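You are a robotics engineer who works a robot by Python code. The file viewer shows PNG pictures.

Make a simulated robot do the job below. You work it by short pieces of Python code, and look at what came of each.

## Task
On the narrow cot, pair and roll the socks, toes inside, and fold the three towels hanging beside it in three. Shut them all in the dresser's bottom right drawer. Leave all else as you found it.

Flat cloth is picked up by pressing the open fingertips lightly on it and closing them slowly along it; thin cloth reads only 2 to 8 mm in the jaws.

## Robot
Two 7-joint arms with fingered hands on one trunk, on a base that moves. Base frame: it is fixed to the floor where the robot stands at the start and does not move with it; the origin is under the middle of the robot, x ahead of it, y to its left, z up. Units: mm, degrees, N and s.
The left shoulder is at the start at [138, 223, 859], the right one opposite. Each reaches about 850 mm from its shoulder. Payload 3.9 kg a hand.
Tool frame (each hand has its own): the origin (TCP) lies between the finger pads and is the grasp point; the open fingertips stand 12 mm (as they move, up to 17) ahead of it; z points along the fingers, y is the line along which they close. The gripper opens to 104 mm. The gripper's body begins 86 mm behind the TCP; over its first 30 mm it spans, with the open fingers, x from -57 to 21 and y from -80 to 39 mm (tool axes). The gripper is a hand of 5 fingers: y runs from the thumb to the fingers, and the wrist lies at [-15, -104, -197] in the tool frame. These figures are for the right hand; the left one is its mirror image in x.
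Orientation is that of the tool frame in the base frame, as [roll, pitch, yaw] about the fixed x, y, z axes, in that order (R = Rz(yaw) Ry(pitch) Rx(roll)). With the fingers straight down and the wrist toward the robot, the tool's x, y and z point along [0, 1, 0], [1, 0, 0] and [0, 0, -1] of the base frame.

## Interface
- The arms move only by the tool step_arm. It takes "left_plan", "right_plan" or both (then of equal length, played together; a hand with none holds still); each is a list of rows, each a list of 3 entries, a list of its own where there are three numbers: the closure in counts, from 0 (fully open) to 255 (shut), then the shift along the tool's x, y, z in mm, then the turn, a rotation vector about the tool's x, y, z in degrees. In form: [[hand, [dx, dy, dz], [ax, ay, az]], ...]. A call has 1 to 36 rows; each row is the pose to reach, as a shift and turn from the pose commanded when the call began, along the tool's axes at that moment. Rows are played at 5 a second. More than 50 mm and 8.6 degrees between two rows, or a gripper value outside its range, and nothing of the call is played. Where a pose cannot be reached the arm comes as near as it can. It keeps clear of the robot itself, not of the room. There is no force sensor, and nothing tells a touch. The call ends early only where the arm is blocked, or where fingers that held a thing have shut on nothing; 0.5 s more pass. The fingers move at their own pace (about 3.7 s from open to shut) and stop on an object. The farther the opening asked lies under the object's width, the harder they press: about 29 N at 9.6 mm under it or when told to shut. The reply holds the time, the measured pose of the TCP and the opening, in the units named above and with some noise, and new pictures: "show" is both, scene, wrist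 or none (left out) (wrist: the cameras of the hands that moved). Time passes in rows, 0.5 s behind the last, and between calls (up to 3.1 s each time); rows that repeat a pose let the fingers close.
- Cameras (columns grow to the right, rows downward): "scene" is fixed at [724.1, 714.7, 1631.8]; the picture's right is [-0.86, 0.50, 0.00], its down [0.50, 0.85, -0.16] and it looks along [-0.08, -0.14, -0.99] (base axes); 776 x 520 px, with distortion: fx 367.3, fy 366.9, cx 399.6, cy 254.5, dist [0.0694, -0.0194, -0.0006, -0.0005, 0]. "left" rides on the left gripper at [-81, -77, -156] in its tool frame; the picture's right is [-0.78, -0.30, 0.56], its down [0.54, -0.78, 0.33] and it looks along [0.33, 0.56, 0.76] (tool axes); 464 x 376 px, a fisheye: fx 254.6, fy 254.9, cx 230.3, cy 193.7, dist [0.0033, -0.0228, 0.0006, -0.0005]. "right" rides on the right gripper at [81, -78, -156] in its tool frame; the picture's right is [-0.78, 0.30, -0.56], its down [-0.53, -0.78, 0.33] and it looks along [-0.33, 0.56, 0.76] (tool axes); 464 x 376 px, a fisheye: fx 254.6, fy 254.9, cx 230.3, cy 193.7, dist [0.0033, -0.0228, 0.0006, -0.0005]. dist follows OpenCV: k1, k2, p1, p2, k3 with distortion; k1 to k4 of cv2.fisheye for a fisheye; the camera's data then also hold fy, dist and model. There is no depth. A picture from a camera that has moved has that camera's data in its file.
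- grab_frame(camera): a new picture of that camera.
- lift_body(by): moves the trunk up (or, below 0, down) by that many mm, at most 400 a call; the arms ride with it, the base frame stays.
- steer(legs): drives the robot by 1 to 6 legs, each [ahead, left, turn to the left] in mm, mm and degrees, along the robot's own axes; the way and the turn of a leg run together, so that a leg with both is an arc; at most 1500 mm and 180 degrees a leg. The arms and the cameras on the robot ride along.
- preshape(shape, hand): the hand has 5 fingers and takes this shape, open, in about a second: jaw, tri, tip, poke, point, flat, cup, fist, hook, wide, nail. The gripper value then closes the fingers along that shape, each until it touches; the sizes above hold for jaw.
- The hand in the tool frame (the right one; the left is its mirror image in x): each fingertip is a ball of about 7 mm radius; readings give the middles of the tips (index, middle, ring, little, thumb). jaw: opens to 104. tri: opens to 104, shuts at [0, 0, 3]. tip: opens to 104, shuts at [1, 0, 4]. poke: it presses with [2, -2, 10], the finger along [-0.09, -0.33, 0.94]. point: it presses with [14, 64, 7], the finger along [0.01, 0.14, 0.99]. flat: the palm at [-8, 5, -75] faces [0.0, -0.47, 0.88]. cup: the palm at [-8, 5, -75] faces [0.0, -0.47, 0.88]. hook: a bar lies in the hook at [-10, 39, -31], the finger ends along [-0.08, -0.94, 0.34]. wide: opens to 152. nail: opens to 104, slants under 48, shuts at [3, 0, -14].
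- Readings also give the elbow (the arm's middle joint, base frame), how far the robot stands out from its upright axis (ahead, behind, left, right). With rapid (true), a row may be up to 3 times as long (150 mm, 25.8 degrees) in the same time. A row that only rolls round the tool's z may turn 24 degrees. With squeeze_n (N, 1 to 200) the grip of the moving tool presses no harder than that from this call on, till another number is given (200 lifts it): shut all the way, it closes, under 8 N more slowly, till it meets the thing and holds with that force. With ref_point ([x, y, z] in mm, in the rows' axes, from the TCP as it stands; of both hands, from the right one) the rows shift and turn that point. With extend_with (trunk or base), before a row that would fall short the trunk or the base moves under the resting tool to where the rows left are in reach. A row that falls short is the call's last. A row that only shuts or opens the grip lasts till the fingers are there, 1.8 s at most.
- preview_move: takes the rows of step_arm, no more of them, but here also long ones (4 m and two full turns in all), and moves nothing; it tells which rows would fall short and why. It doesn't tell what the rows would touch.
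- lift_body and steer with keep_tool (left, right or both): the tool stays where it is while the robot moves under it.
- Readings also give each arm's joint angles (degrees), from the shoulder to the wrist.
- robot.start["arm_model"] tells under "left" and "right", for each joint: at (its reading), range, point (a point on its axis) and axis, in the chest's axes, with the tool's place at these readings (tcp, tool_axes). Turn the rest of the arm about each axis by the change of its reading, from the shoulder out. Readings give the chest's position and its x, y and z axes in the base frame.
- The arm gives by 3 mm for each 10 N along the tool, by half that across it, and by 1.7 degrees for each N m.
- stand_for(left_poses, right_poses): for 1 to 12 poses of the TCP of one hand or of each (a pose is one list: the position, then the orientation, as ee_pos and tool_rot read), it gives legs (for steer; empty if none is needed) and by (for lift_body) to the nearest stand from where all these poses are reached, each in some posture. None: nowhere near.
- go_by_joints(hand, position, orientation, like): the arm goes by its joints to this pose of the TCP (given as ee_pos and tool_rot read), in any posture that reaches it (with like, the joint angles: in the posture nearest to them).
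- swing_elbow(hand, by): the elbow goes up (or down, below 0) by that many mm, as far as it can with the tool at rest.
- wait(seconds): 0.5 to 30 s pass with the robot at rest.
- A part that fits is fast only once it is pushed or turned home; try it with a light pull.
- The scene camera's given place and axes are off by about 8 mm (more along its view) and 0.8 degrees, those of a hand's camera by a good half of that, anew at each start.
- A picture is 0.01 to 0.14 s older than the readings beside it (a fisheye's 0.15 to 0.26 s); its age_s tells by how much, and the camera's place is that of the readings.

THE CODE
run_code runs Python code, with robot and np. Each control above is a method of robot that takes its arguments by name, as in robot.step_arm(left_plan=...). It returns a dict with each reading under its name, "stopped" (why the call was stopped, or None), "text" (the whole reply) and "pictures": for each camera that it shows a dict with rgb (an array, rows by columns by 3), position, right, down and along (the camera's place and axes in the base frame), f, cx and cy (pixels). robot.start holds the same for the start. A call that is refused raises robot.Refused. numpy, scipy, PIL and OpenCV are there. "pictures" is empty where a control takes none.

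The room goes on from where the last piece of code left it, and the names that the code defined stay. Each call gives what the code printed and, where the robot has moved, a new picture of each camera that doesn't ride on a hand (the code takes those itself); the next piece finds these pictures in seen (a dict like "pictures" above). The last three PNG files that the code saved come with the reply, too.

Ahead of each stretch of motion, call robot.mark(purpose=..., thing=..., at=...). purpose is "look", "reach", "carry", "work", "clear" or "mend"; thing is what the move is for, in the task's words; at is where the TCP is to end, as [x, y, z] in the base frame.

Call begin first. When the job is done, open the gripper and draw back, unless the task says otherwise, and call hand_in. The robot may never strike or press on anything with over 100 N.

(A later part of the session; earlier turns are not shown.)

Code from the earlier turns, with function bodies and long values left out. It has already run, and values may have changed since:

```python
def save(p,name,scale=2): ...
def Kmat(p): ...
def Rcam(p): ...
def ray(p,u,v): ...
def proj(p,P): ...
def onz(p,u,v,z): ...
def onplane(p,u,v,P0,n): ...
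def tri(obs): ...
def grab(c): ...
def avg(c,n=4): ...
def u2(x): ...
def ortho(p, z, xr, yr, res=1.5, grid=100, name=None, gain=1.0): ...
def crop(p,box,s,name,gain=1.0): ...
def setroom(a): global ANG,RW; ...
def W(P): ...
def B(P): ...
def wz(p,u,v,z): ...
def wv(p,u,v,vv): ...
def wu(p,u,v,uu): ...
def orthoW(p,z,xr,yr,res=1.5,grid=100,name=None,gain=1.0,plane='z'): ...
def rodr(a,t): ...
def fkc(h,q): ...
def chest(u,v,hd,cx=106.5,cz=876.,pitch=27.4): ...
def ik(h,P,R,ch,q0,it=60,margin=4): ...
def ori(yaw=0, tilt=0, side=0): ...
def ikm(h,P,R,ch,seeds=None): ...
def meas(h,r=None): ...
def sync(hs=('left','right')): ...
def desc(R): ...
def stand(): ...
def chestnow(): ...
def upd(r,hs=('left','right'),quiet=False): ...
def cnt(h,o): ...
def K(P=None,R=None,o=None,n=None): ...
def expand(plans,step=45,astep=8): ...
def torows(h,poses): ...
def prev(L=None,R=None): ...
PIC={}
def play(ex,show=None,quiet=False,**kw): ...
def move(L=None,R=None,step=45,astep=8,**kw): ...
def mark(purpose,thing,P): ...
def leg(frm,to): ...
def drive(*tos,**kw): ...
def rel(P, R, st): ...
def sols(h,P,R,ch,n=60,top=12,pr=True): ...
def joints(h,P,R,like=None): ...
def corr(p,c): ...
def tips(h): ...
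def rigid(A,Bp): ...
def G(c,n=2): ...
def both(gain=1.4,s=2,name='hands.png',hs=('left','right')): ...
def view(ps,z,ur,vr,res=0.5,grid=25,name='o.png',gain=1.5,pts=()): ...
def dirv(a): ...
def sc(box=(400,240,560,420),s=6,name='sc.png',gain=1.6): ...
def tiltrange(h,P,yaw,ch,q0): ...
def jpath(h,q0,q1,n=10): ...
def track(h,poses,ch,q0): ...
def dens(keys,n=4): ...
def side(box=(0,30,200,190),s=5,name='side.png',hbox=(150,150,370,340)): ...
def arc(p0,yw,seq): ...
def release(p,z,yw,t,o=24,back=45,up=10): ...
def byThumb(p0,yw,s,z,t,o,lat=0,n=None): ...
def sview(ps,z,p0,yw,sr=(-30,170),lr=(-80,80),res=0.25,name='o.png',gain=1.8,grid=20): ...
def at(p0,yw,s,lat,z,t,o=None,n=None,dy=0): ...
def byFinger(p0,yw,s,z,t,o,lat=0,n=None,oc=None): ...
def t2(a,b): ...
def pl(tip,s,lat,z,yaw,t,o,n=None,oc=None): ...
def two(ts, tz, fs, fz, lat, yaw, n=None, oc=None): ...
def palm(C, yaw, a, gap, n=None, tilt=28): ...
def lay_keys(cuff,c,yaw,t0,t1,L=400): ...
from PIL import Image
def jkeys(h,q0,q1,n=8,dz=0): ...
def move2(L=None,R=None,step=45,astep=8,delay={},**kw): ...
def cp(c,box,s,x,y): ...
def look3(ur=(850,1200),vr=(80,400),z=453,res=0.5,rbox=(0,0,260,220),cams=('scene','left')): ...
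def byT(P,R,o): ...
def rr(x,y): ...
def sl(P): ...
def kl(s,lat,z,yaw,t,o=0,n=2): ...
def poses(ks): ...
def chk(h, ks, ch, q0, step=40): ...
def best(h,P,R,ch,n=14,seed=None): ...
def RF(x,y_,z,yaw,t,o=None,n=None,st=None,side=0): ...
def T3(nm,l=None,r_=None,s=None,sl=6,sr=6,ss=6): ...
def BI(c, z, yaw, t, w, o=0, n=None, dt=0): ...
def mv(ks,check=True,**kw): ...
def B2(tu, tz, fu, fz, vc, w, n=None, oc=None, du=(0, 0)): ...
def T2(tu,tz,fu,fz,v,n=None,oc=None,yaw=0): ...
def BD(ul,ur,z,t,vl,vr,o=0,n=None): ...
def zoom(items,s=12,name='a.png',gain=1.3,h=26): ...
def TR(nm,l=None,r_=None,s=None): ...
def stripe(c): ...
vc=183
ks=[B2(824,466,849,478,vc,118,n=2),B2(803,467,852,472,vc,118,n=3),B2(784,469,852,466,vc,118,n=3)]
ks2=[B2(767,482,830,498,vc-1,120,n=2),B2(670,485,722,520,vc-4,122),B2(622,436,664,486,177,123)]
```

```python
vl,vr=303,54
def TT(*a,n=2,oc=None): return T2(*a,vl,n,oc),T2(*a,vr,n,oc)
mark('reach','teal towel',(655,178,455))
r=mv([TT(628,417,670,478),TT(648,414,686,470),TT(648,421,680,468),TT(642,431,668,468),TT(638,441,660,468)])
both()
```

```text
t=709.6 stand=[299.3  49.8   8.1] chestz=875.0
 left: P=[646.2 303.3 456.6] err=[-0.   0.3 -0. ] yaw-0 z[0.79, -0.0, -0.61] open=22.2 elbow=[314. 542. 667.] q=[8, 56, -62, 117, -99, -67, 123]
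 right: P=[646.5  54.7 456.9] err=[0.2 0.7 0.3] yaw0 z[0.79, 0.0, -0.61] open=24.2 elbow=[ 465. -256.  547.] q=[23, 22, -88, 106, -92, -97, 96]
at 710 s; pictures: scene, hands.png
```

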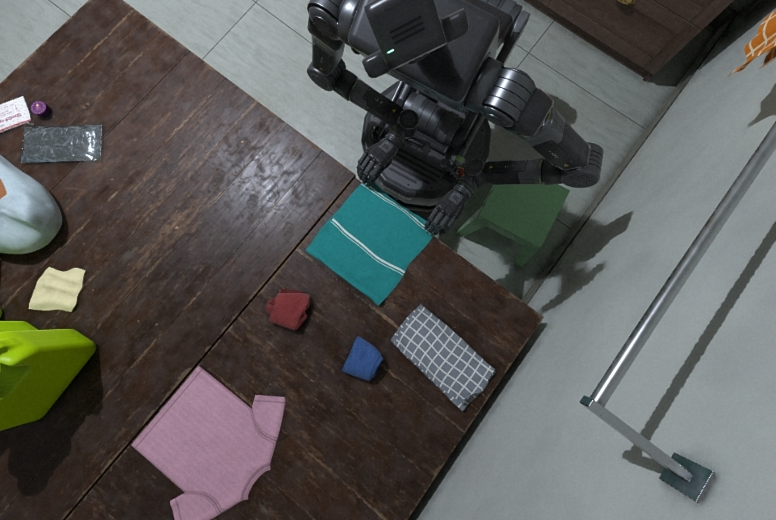

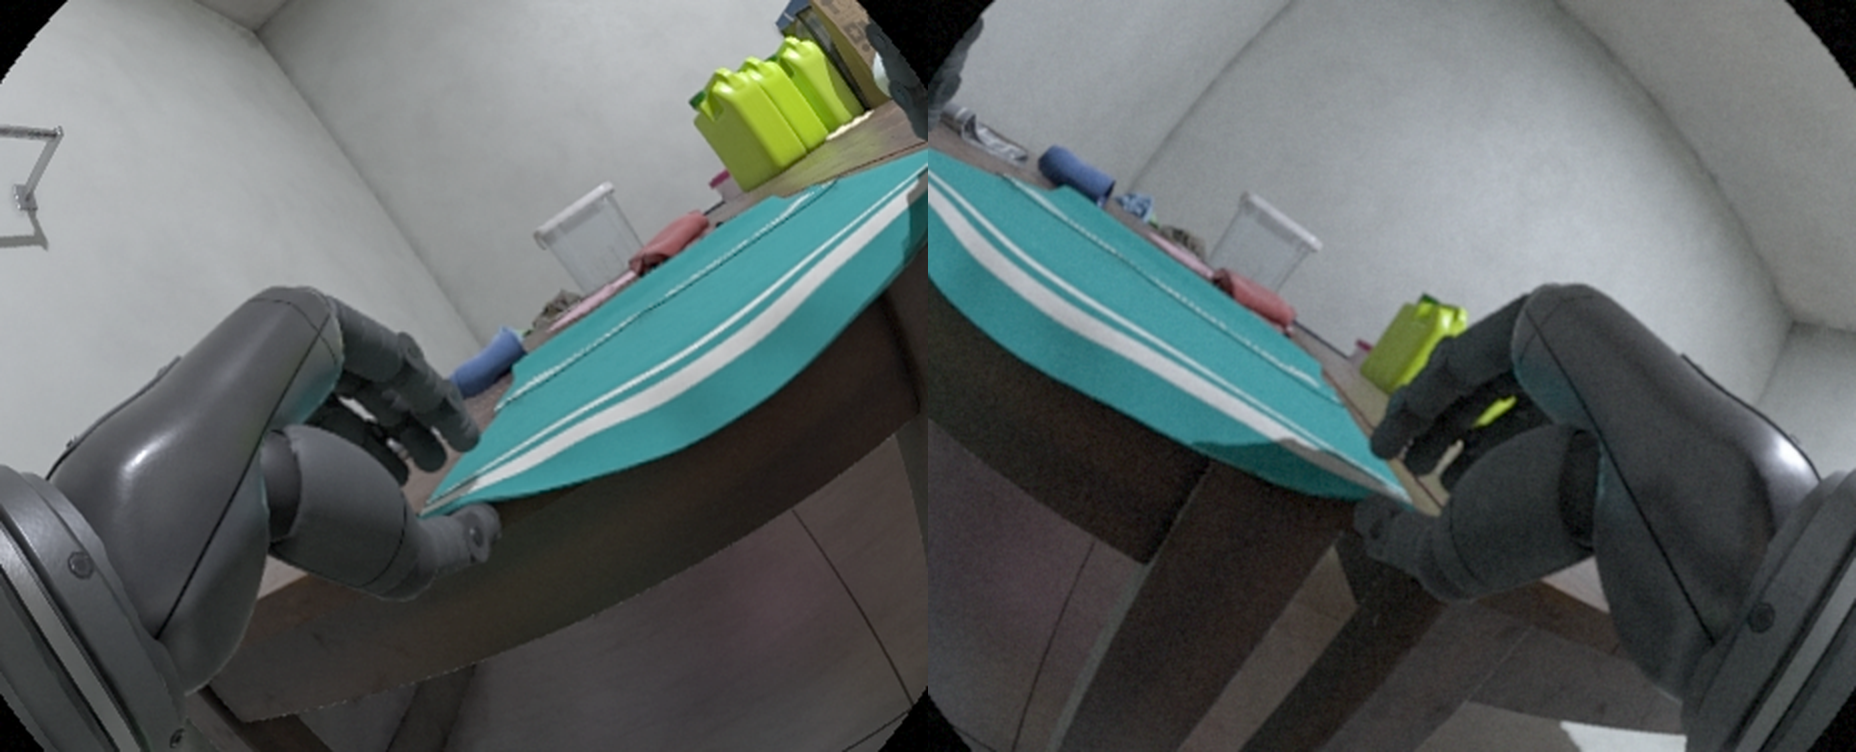

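```python
r=mv([TT(648,443,665,464),TT(650,445,662,461,oc=0),TT(651,447,660,459,n=3,oc=0),(K(n=2),K(n=2))],check=False)
both()
```

```text
t=712.5 stand=[299.3  49.8   8. ] chestz=875.1
 left: P=[652.3 302.6 456.6] err=[-0.3 -0.4  1.7] yaw-0 z[0.84, -0.0, -0.54] open=0.0 elbow=[316. 533. 656.] q=[10, 54, -62, 113, -104, -69, 127]
 right: P=[651.5  54.1 456.3] err=[-1.1  0.1  1.4] yaw-0 z[0.84, -0.0, -0.54] open=0.0 elbow=[ 468. -254.  546.] q=[24, 22, -88, 102, -96, -98, 99]
at 713 s; pictures: scene, hands.png
```

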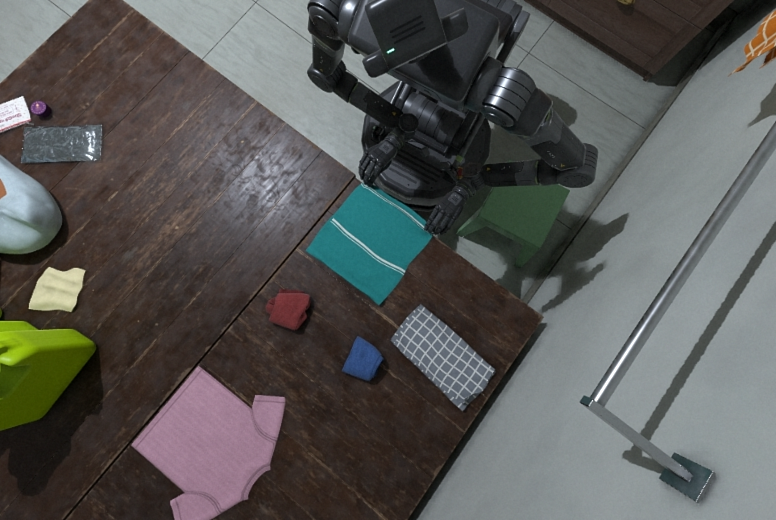

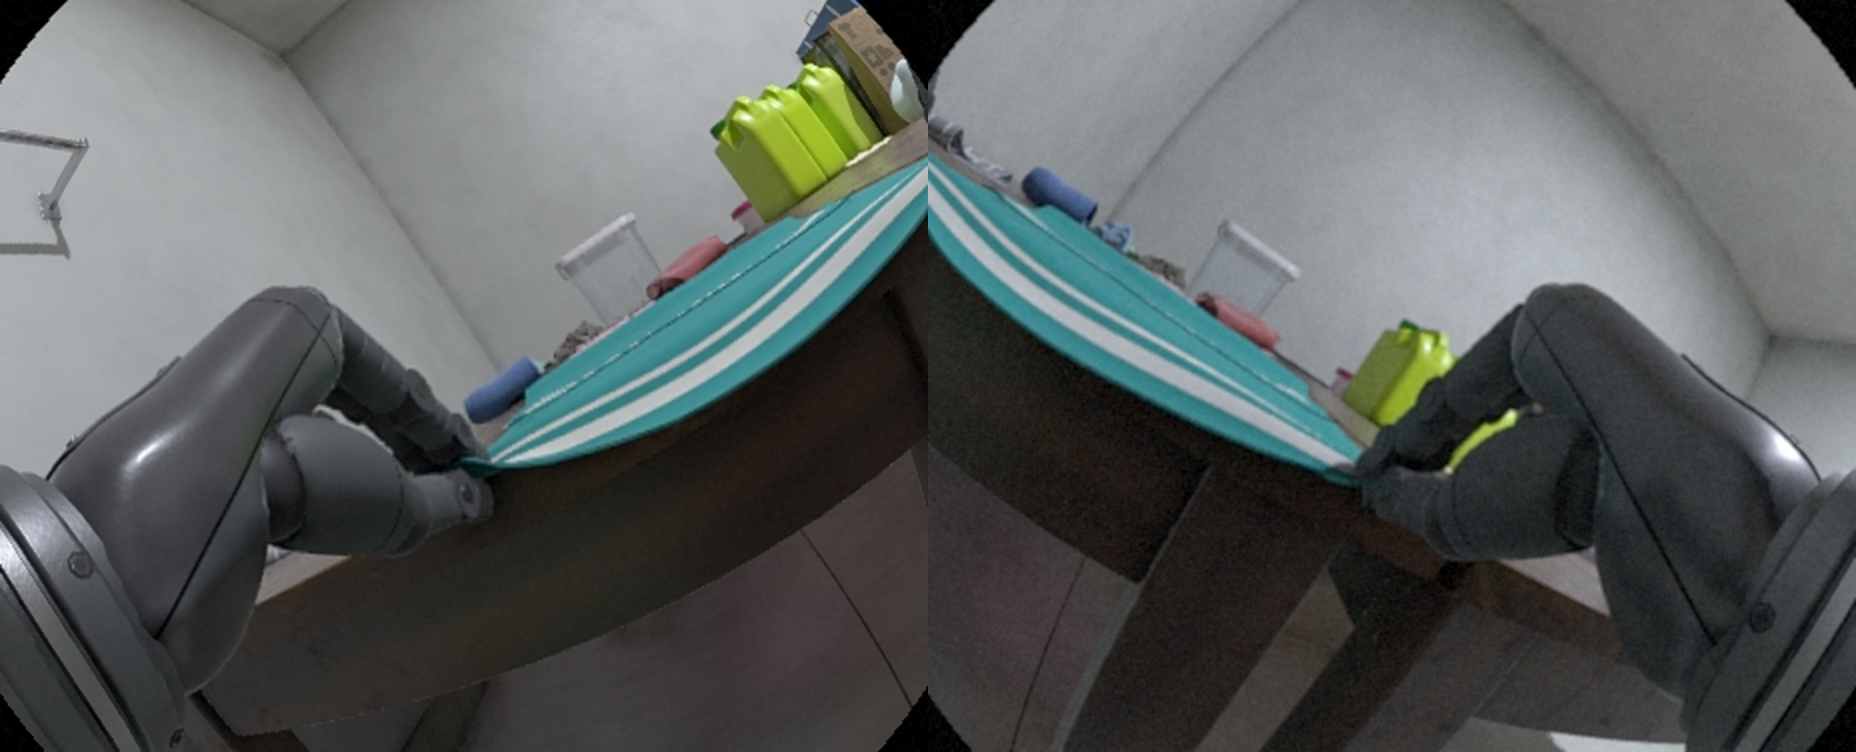

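```python
vc=(vl+vr)/2
mark('work','teal towel',(925,vc,476))
r=mv([BI((660,vc),480,0,55,124),BI((690,vc),530,0,54,124),BD(730,728,552,47,vl,vr)],step=30)
both(); sc((280,150,470,330),5)
```

```text
t=715.3 stand=[299.3  49.8   8.1] chestz=874.4
 left: P=[730.  303.8 552. ] err=[0.  0.8 0. ] yaw-0 z[0.73, 0.0, -0.68] open=0.0 elbow=[351. 564. 683.] q=[18, 61, -52, 137, -66, -57, 98]
 right: P=[728.   54.6 552. ] err=[0.  0.6 0. ] yaw-0 z[0.73, 0.0, -0.68] open=0.0 elbow=[ 514. -258.  549.] q=[31, 23, -80, 128, -76, -92, 75]
at 715 s; pictures: scene, hands.png, sc.png
```

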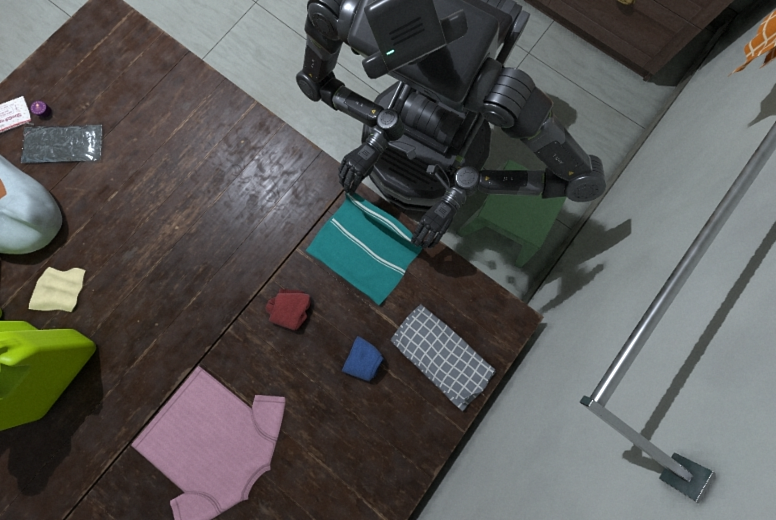

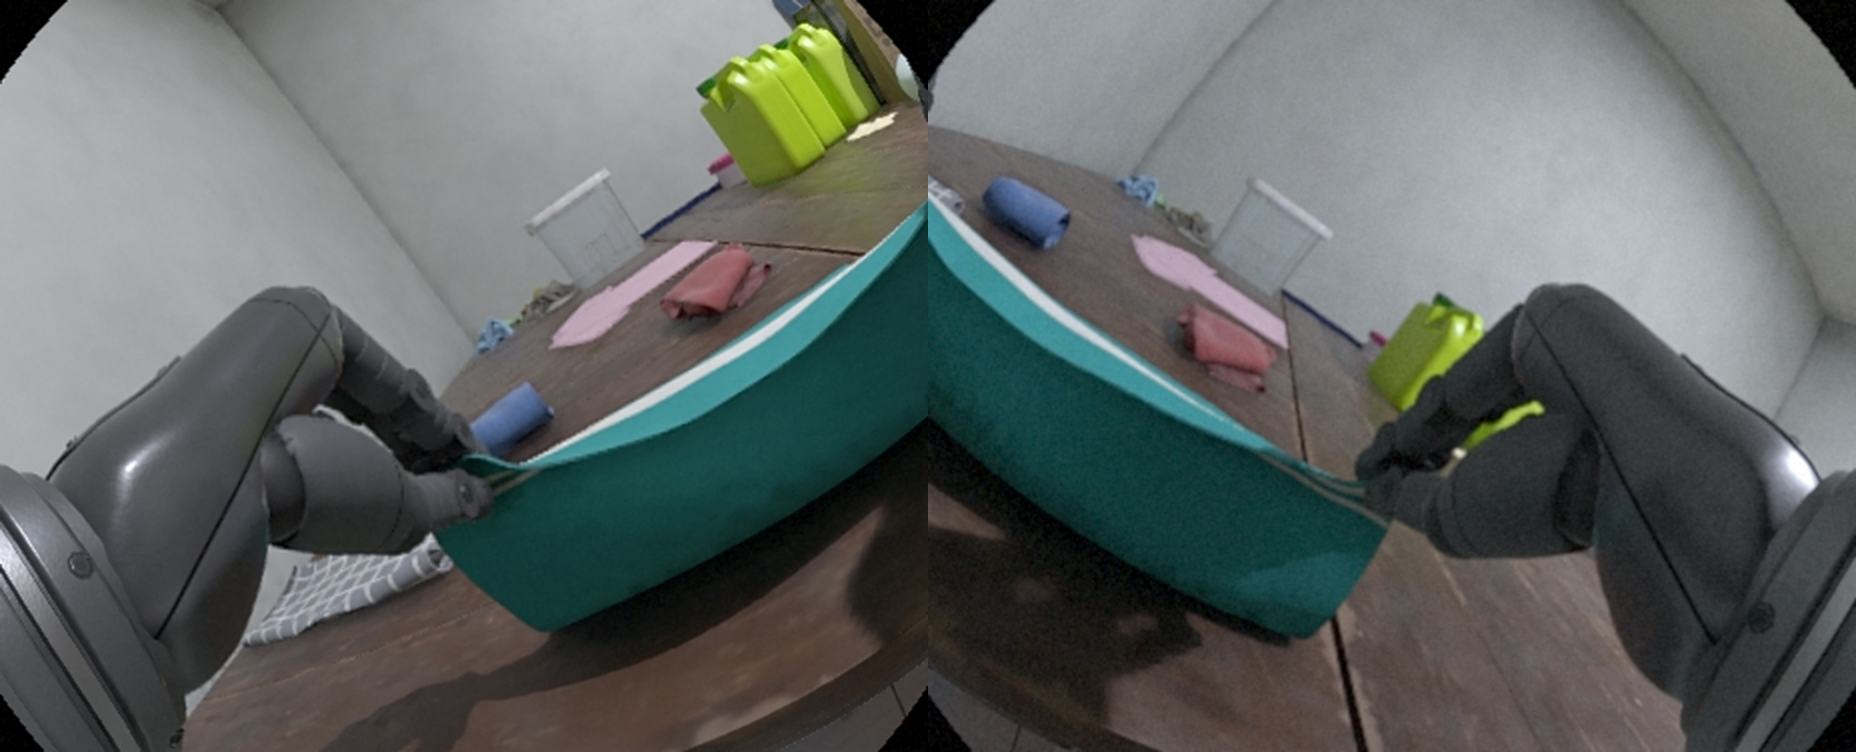

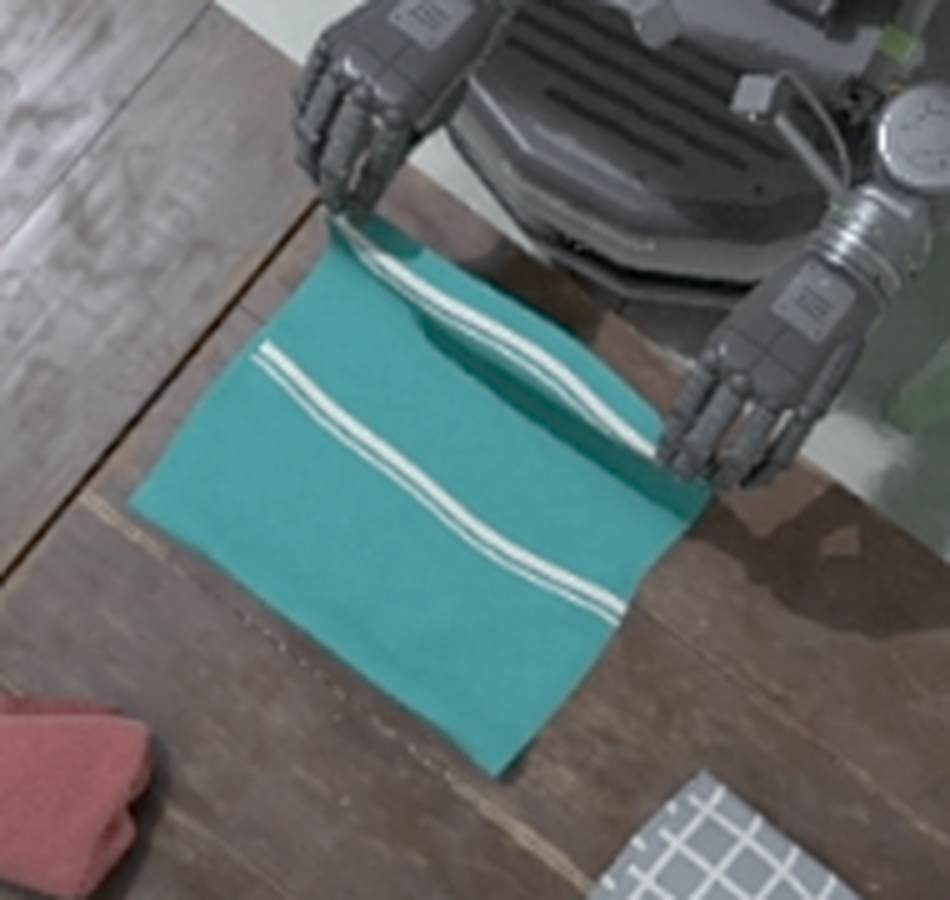

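```python
r=mv([BD(783,783,570,30,vl,vr),BD(837,837,560,6,vl,vr),BD(885,886,523,-19,vl,vr),BD(915,917,489,-36,vl,vr),BD(922,924,476,-40,vl,vr)],step=30)
both(); sc((280,170,470,350),5)
view([PIC['scene']],460,(700,1050),(-20,400),res=0.5,grid=25)
```

```text
t=718.9 stand=[299.3  49.8   8.1] chestz=874.4
 left: P=[922.3 303.2 475.7] err=[ 0.3  0.2 -0.3] yaw0 z[-0.64, -0.0, -0.77] open=0.0 elbow=[676. 408. 710.] q=[88, 16, -58, 54, 55, -92, 20]
 right: P=[924.3  54.  475.8] err=[ 0.3  0.  -0.2] yaw-0 z[-0.64, 0.0, -0.77] open=0.0 elbow=[ 739. -158.  665.] q=[79, 11, -46, 65, 43, -101, 43]
at 724 s; pictures: scene, hands.png, sc.png, o.png
```

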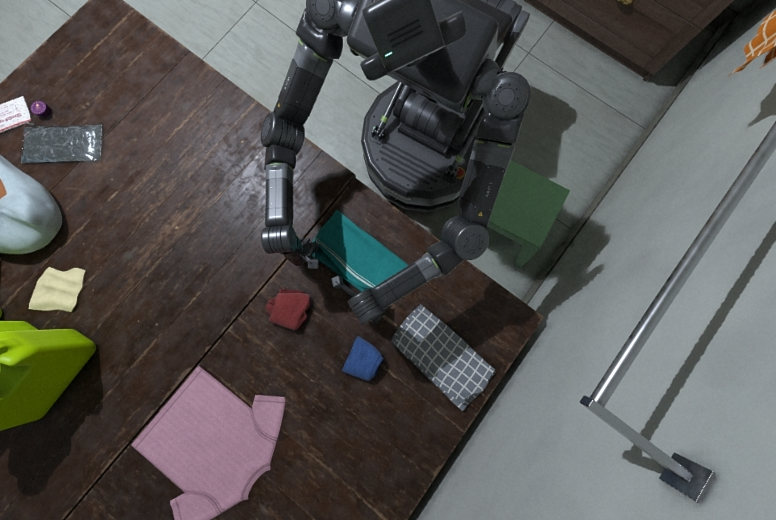

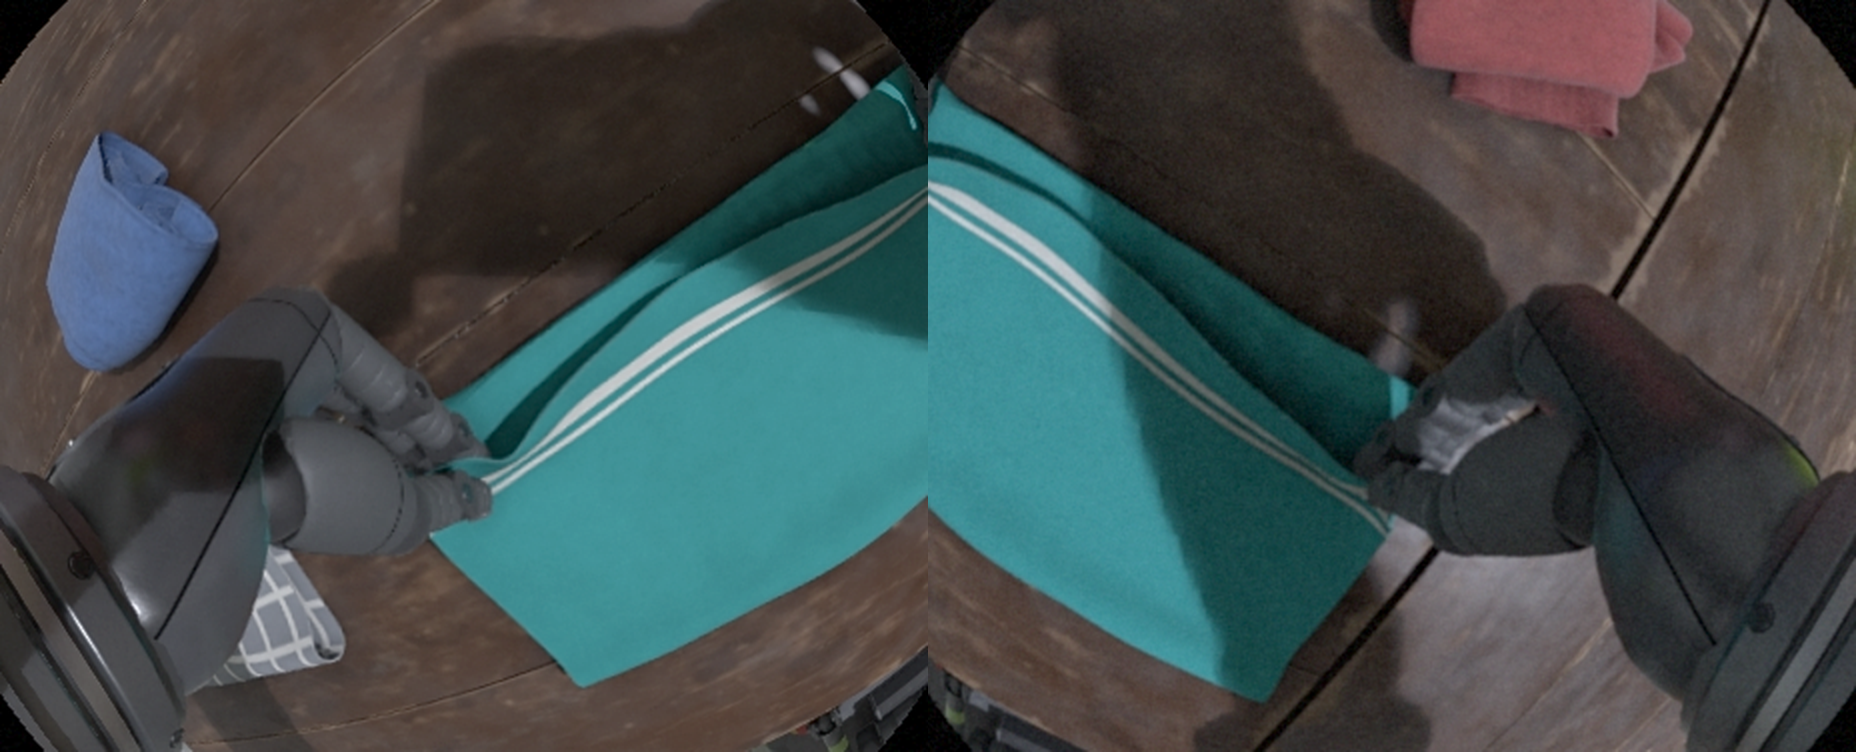

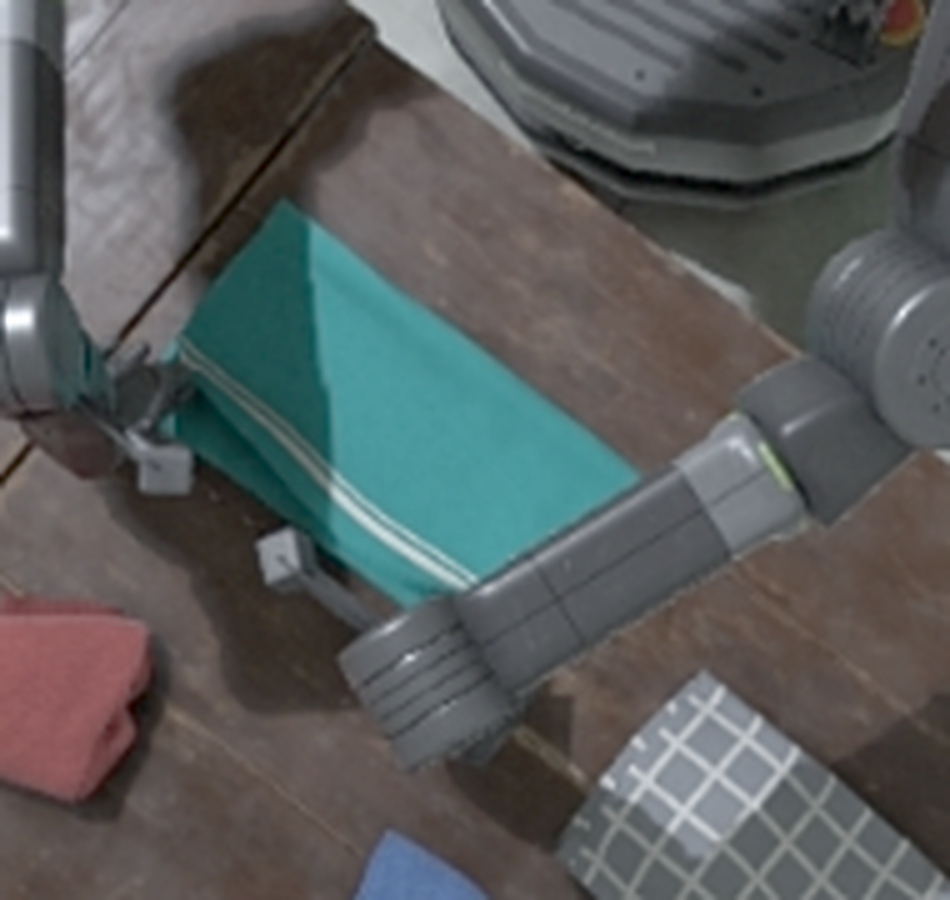

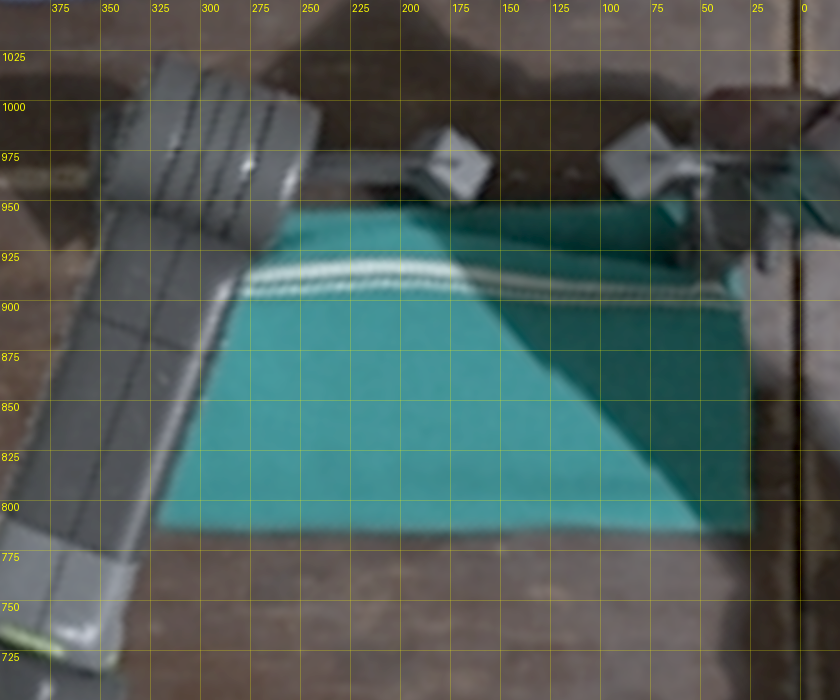

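```python
import linecache,re
ks=sorted([k for k in linecache.cache if re.match(r'code\d+$',k)],key=lambda s:int(s[4:]))
print(ks[-1])
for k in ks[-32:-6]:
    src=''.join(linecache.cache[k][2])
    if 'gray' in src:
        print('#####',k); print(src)
```

```text
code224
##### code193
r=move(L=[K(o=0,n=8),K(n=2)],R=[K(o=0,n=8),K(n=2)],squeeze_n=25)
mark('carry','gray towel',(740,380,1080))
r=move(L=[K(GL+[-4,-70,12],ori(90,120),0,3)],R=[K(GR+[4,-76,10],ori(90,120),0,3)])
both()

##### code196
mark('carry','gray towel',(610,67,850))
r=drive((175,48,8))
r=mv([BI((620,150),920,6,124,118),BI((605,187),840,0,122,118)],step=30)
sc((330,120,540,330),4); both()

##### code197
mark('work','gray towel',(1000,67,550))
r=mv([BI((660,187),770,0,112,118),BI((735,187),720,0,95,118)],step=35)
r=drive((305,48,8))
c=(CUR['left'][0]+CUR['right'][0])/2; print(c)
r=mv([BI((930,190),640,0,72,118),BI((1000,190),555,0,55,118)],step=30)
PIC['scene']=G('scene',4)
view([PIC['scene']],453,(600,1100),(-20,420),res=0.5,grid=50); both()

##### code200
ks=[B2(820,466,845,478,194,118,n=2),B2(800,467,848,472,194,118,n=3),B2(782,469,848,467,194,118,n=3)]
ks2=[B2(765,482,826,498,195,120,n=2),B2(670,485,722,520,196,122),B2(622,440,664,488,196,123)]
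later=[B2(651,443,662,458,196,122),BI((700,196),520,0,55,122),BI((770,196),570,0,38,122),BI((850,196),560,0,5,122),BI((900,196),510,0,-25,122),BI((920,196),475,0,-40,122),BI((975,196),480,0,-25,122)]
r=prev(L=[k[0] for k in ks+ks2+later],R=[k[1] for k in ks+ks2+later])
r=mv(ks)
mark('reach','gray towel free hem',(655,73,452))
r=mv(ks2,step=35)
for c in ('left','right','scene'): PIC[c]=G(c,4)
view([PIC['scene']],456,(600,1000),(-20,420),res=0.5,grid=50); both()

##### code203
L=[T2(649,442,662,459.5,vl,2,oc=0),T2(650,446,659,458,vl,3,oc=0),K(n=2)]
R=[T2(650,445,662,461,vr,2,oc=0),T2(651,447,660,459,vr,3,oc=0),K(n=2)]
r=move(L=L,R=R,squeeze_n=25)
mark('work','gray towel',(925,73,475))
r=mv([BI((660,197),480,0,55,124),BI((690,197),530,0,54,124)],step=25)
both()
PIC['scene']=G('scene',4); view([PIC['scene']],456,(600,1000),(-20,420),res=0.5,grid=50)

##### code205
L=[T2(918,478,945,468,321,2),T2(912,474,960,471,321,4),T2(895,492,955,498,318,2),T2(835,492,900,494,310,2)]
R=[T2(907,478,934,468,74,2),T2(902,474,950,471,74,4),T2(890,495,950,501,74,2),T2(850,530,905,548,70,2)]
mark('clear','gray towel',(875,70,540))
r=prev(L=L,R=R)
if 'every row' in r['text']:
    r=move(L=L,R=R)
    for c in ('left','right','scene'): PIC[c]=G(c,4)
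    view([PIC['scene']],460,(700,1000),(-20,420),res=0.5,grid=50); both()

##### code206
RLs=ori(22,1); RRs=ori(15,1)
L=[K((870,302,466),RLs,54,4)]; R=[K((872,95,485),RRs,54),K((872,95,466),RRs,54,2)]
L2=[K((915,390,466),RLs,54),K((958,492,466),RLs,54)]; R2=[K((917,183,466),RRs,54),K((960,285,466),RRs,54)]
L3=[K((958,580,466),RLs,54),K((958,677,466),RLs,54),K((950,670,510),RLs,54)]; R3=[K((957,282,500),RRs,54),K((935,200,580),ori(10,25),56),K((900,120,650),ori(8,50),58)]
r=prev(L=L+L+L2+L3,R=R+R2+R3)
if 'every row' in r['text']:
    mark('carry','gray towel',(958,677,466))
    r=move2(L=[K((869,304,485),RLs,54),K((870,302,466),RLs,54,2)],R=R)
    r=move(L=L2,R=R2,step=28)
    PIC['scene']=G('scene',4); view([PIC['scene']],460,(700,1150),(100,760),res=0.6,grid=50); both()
at 724 s; pictures: none, as the robot has not moved
```

```python
RLs=ori(18,1); RRs=ori(12,1)
L=[K((927,vl,476),ori(0,-40),0,1),T2(916,478,943,468,vl,2),T2(910,474,958,471,vl,4),T2(894,493,954,499,vl,2),T2(845,494,910,497,vl-2,2)]
R=[K((929,vr,476),ori(0,-40),0,1),T2(918,478,945,468,vr,2),T2(912,474,960,471,vr,4),T2(896,493,956,499,vr,2),T2(845,494,910,497,vr+12,2)]
L2=[K((866,298,466),RLs,54),K((762,378,463.3),RLs,54),K((762,690,463.3),RLs,54)]
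R2=[K((866,80,466),RRs,54),K((762,160,463.3),RRs,54),K((760,150,520),RRs,54)]
r=prev(L=L+L2,R=R+R2)
if 'every row' in r['text']:
    mark('clear','teal towel',(877,66,497))
    r=move(L=L,R=R)
    for c in ('left','right','scene'): PIC[c]=G(c,4)
    view([PIC['scene']],460,(700,1000),(-20,420),res=0.5,grid=50); both()
```

```text
every row is in reach
left fingertips at the last pose, as now bent (base frame): [[456.0, 926.0, 459.0], [443.0, 937.0, 458.0], [428.0, 948.0, 463.0], [419.0, 960.0, 475.0], [442.0, 921.0, 459.0]]
right fingertips at the last pose, as now bent (base frame): [[647.0, 433.0, 515.0], [657.0, 422.0, 513.0], [664.0, 402.0, 520.0], [673.0, 391.0, 532.0], [647.0, 425.0, 518.0]]
t=731.2 stand=[299.3  49.8   8.1] chestz=874.4
 left: P=[877.2 301.6 498.6] err=[-0.1  0.6 -0.4] yaw-0 z[0.06, -0.0, -1.0] open=48.8 elbow=[537. 521. 663.] q=[65, 42, -54, 111, 24, -70, 49]
 right: P=[877.3  66.2 498.9] err=[ 0.   0.2 -0.1] yaw-0 z[0.07, -0.0, -1.0] open=49.2 elbow=[ 687. -237.  625.] q=[67, 24, -64, 112, 7, -95, 72]
at 731 s; pictures: scene, o.png, hands.png
```

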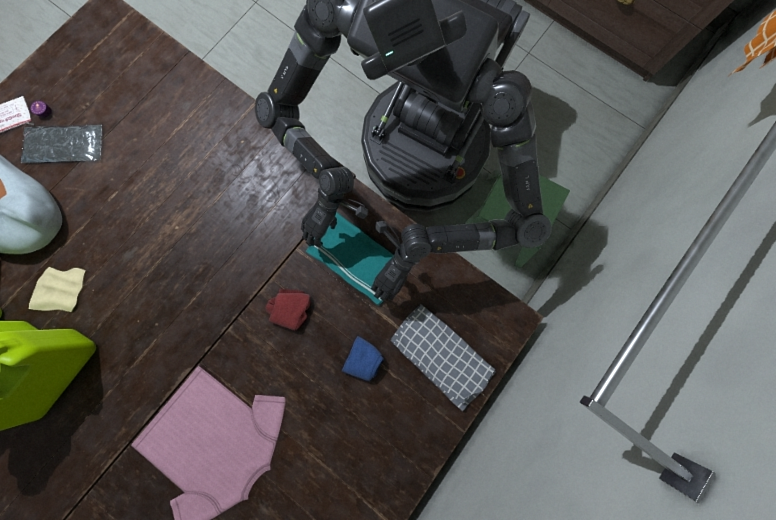

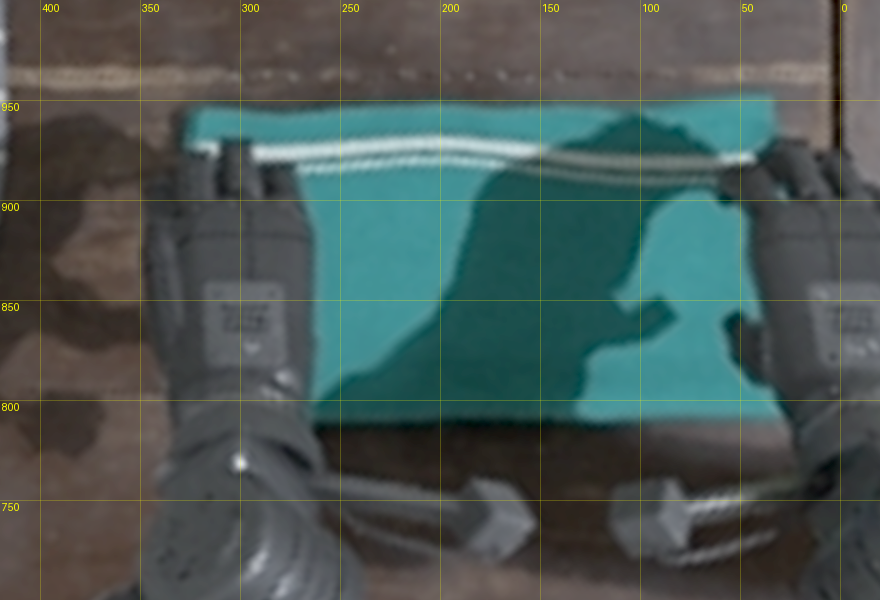

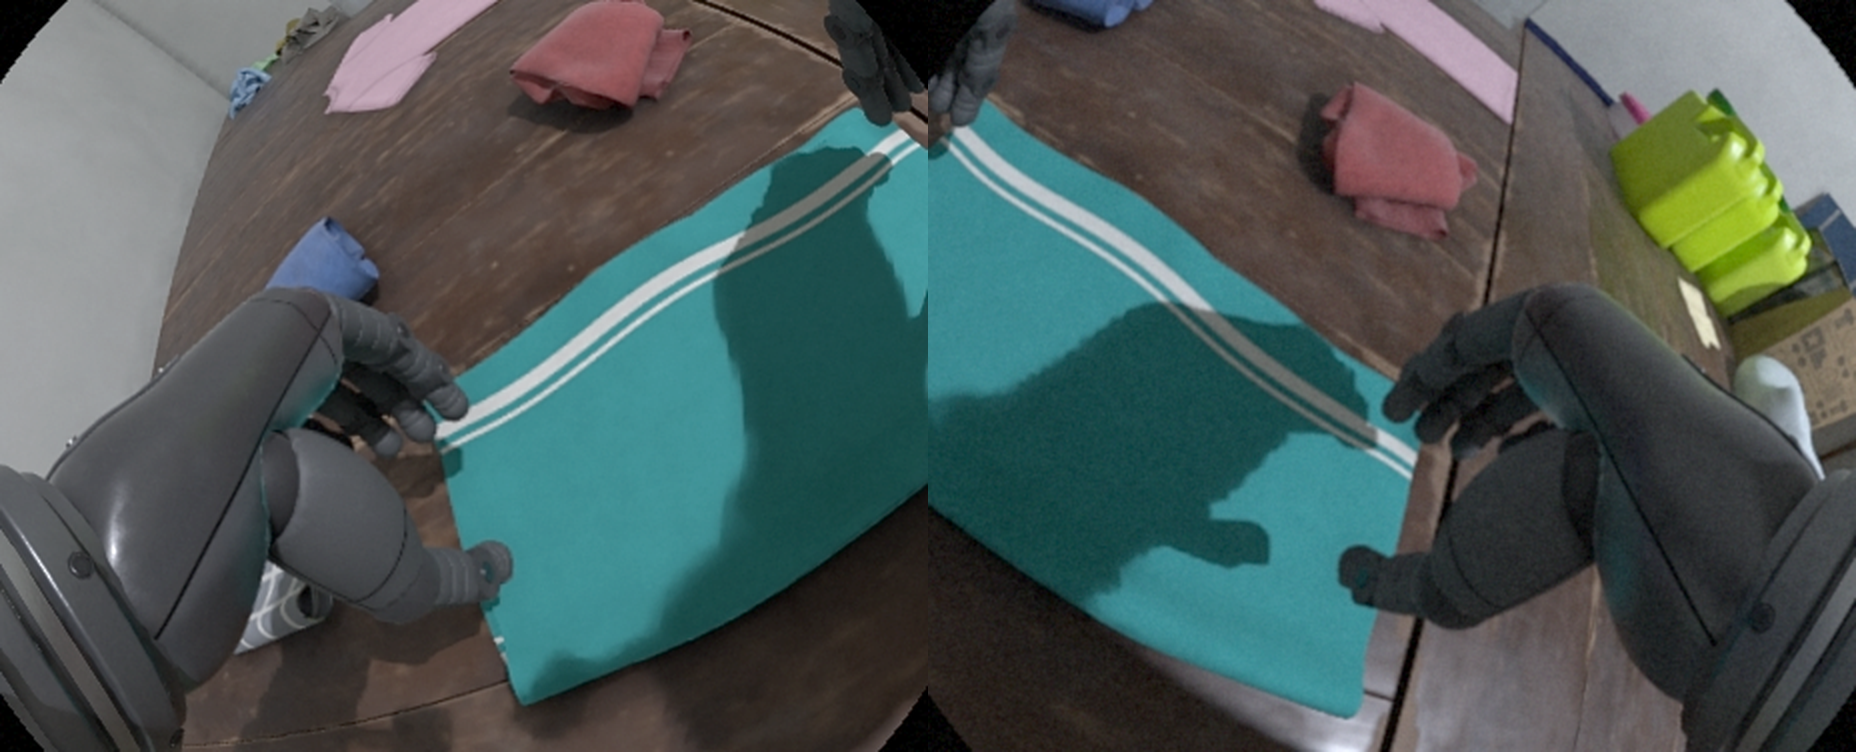

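```python
mark('carry','teal towel',(762,690,463))
L=[K((866,294,470),RLs,54,2),K((866,294,463.3),RLs,54,2),K((800,330,463.3),RLs,54),K((766,372,463.3),RLs,54)]
R=[K((866,82,470),RRs,54,2),K((866,82,463.3),RRs,54,2),K((800,118,463.3),RRs,54),K((766,160,463.3),RRs,54)]
r=move(L=L,R=R,step=26)
PIC['scene']=G('scene',4); view([PIC['scene']],456,(620,1050),(0,780),res=0.7,grid=50); both()
```

```text
t=734.0 stand=[299.3  49.8   8.1] chestz=874.4
 left: P=[765.8 371.9 464.2] err=[-0.2 -0.1  0.9] yaw18 z[0.02, 0.01, -1.0] open=53.5 elbow=[443. 566. 681.] q=[47, 57, -50, 126, 14, -74, 71]
 right: P=[766.3 160.5 464.5] err=[0.3 0.5 1.2] yaw12 z[0.01, 0.0, -1.0] open=55.2 elbow=[ 661. -171.  589.] q=[61, 12, -74, 112, 0, -97, 72]
at 734 s; pictures: scene, o.png, hands.png
```

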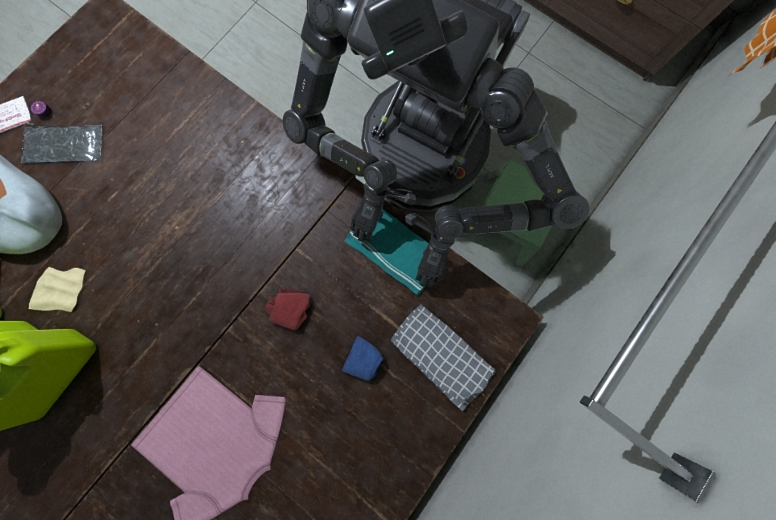

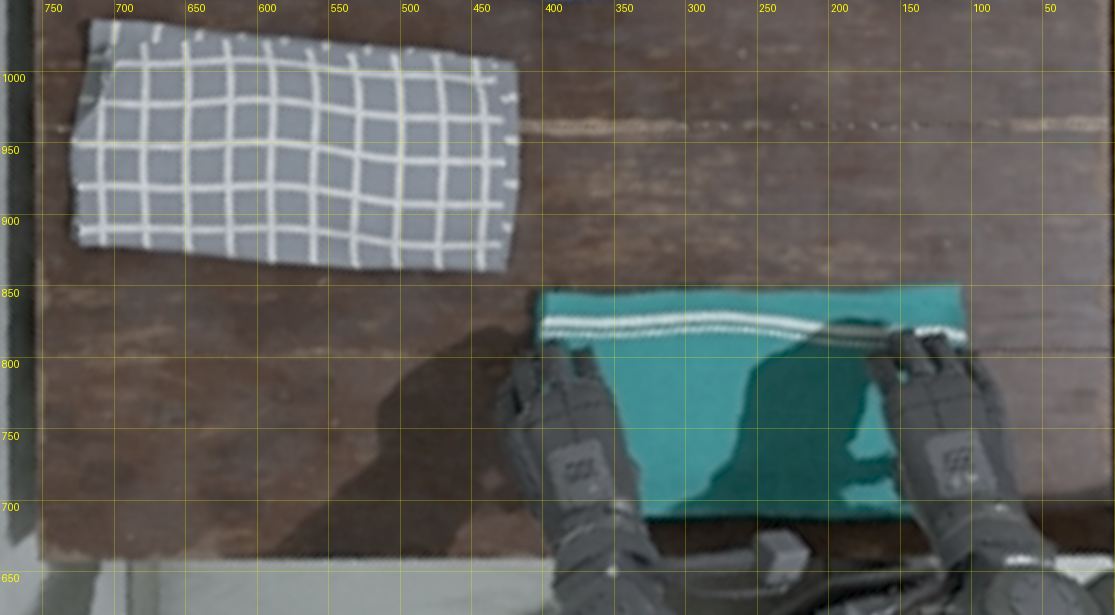

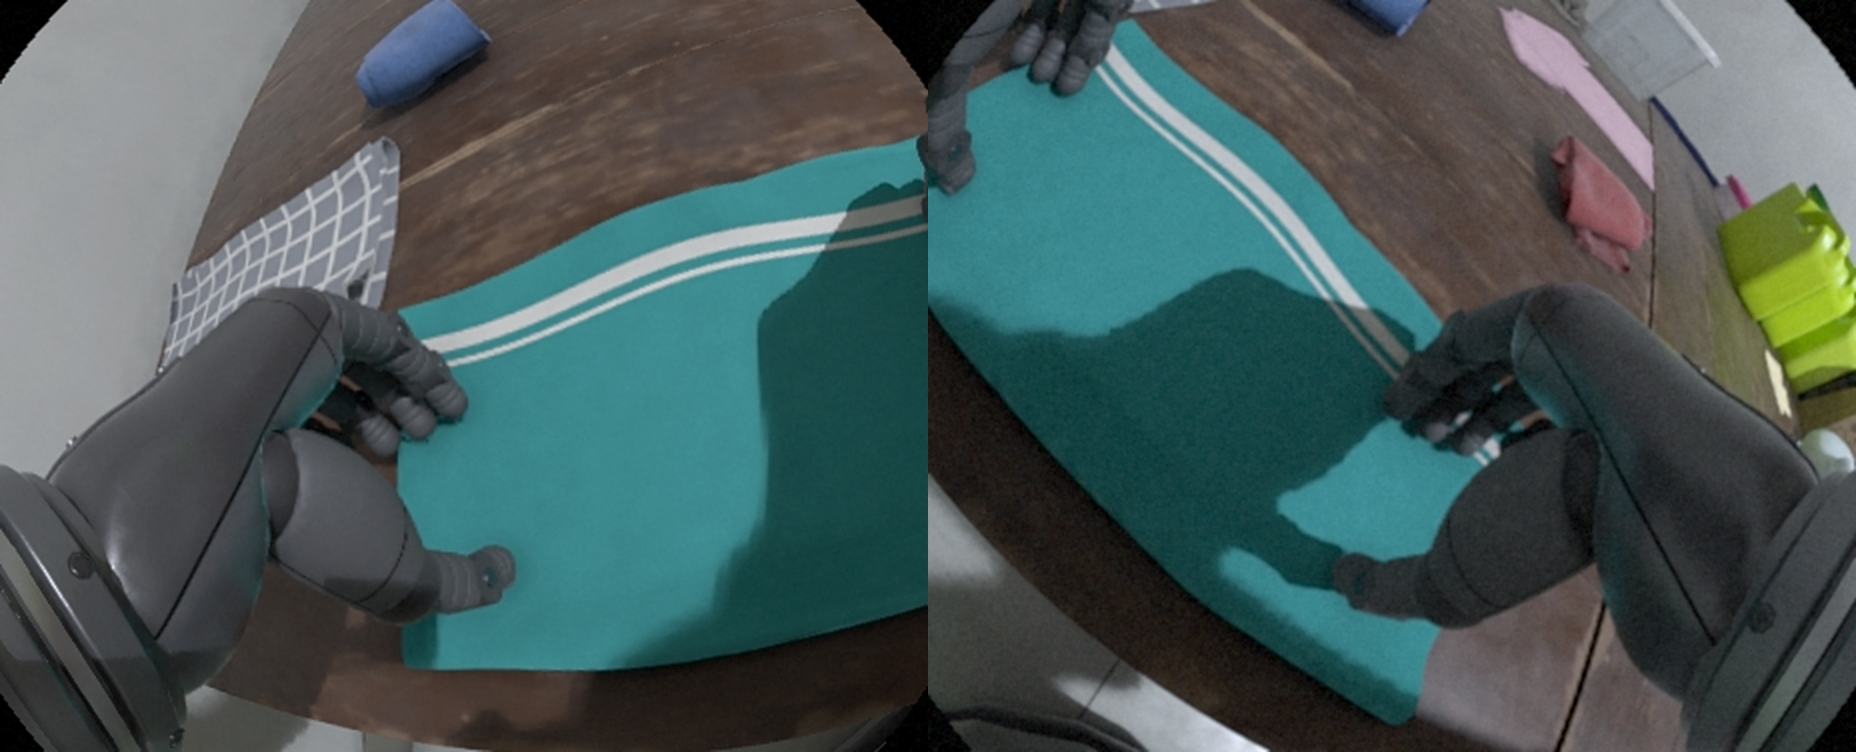

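```python
L=[K(n=1),K((765,515,463.3),RLs,54),K((765,655,463.3),RLs,54)]
R=[K((766,158,500),RRs,54,1),K((790,90,580),ori(10,30),56),K((820,30,680),ori(8,65),58)]
r=prev(L=L[1:],R=R[1:])
if 'every row' in r['text']:
    r=move(L=L,R=R,step=28)
    PIC['scene']=G('scene',4); view([PIC['scene']],456,(620,1050),(0,780),res=0.7,grid=50); both()
```

```text
every row is in reach
left fingertips at the last pose, as now bent (base frame): [[492.0, 912.0, 460.0], [481.0, 925.0, 460.0], [470.0, 938.0, 464.0], [462.0, 951.0, 476.0], [436.0, 873.0, 460.0]]
right fingertips at the last pose, as now bent (base frame): [[761.0, 350.0, 708.0], [769.0, 336.0, 709.0], [774.0, 320.0, 711.0], [774.0, 301.0, 717.0], [738.0, 330.0, 646.0]]
t=737.2 stand=[299.3  49.8   8.1] chestz=874.8
 left: P=[765.  656.7 464.5] err=[0.  1.7 1.2] yaw18 z[0.02, 0.01, -1.0] open=53.8 elbow=[391. 615. 807.] q=[46, 82, -48, 91, 57, -27, 35]
 right: P=[820.2  30.1 680.2] err=[0.2 0.1 0.2] yaw8 z[0.9, 0.13, -0.42] open=56.4 elbow=[ 665. -312.  647.] q=[66, 38, -91, 138, -65, -95, 82]
at 737 s; pictures: scene, o.png, hands.png
```

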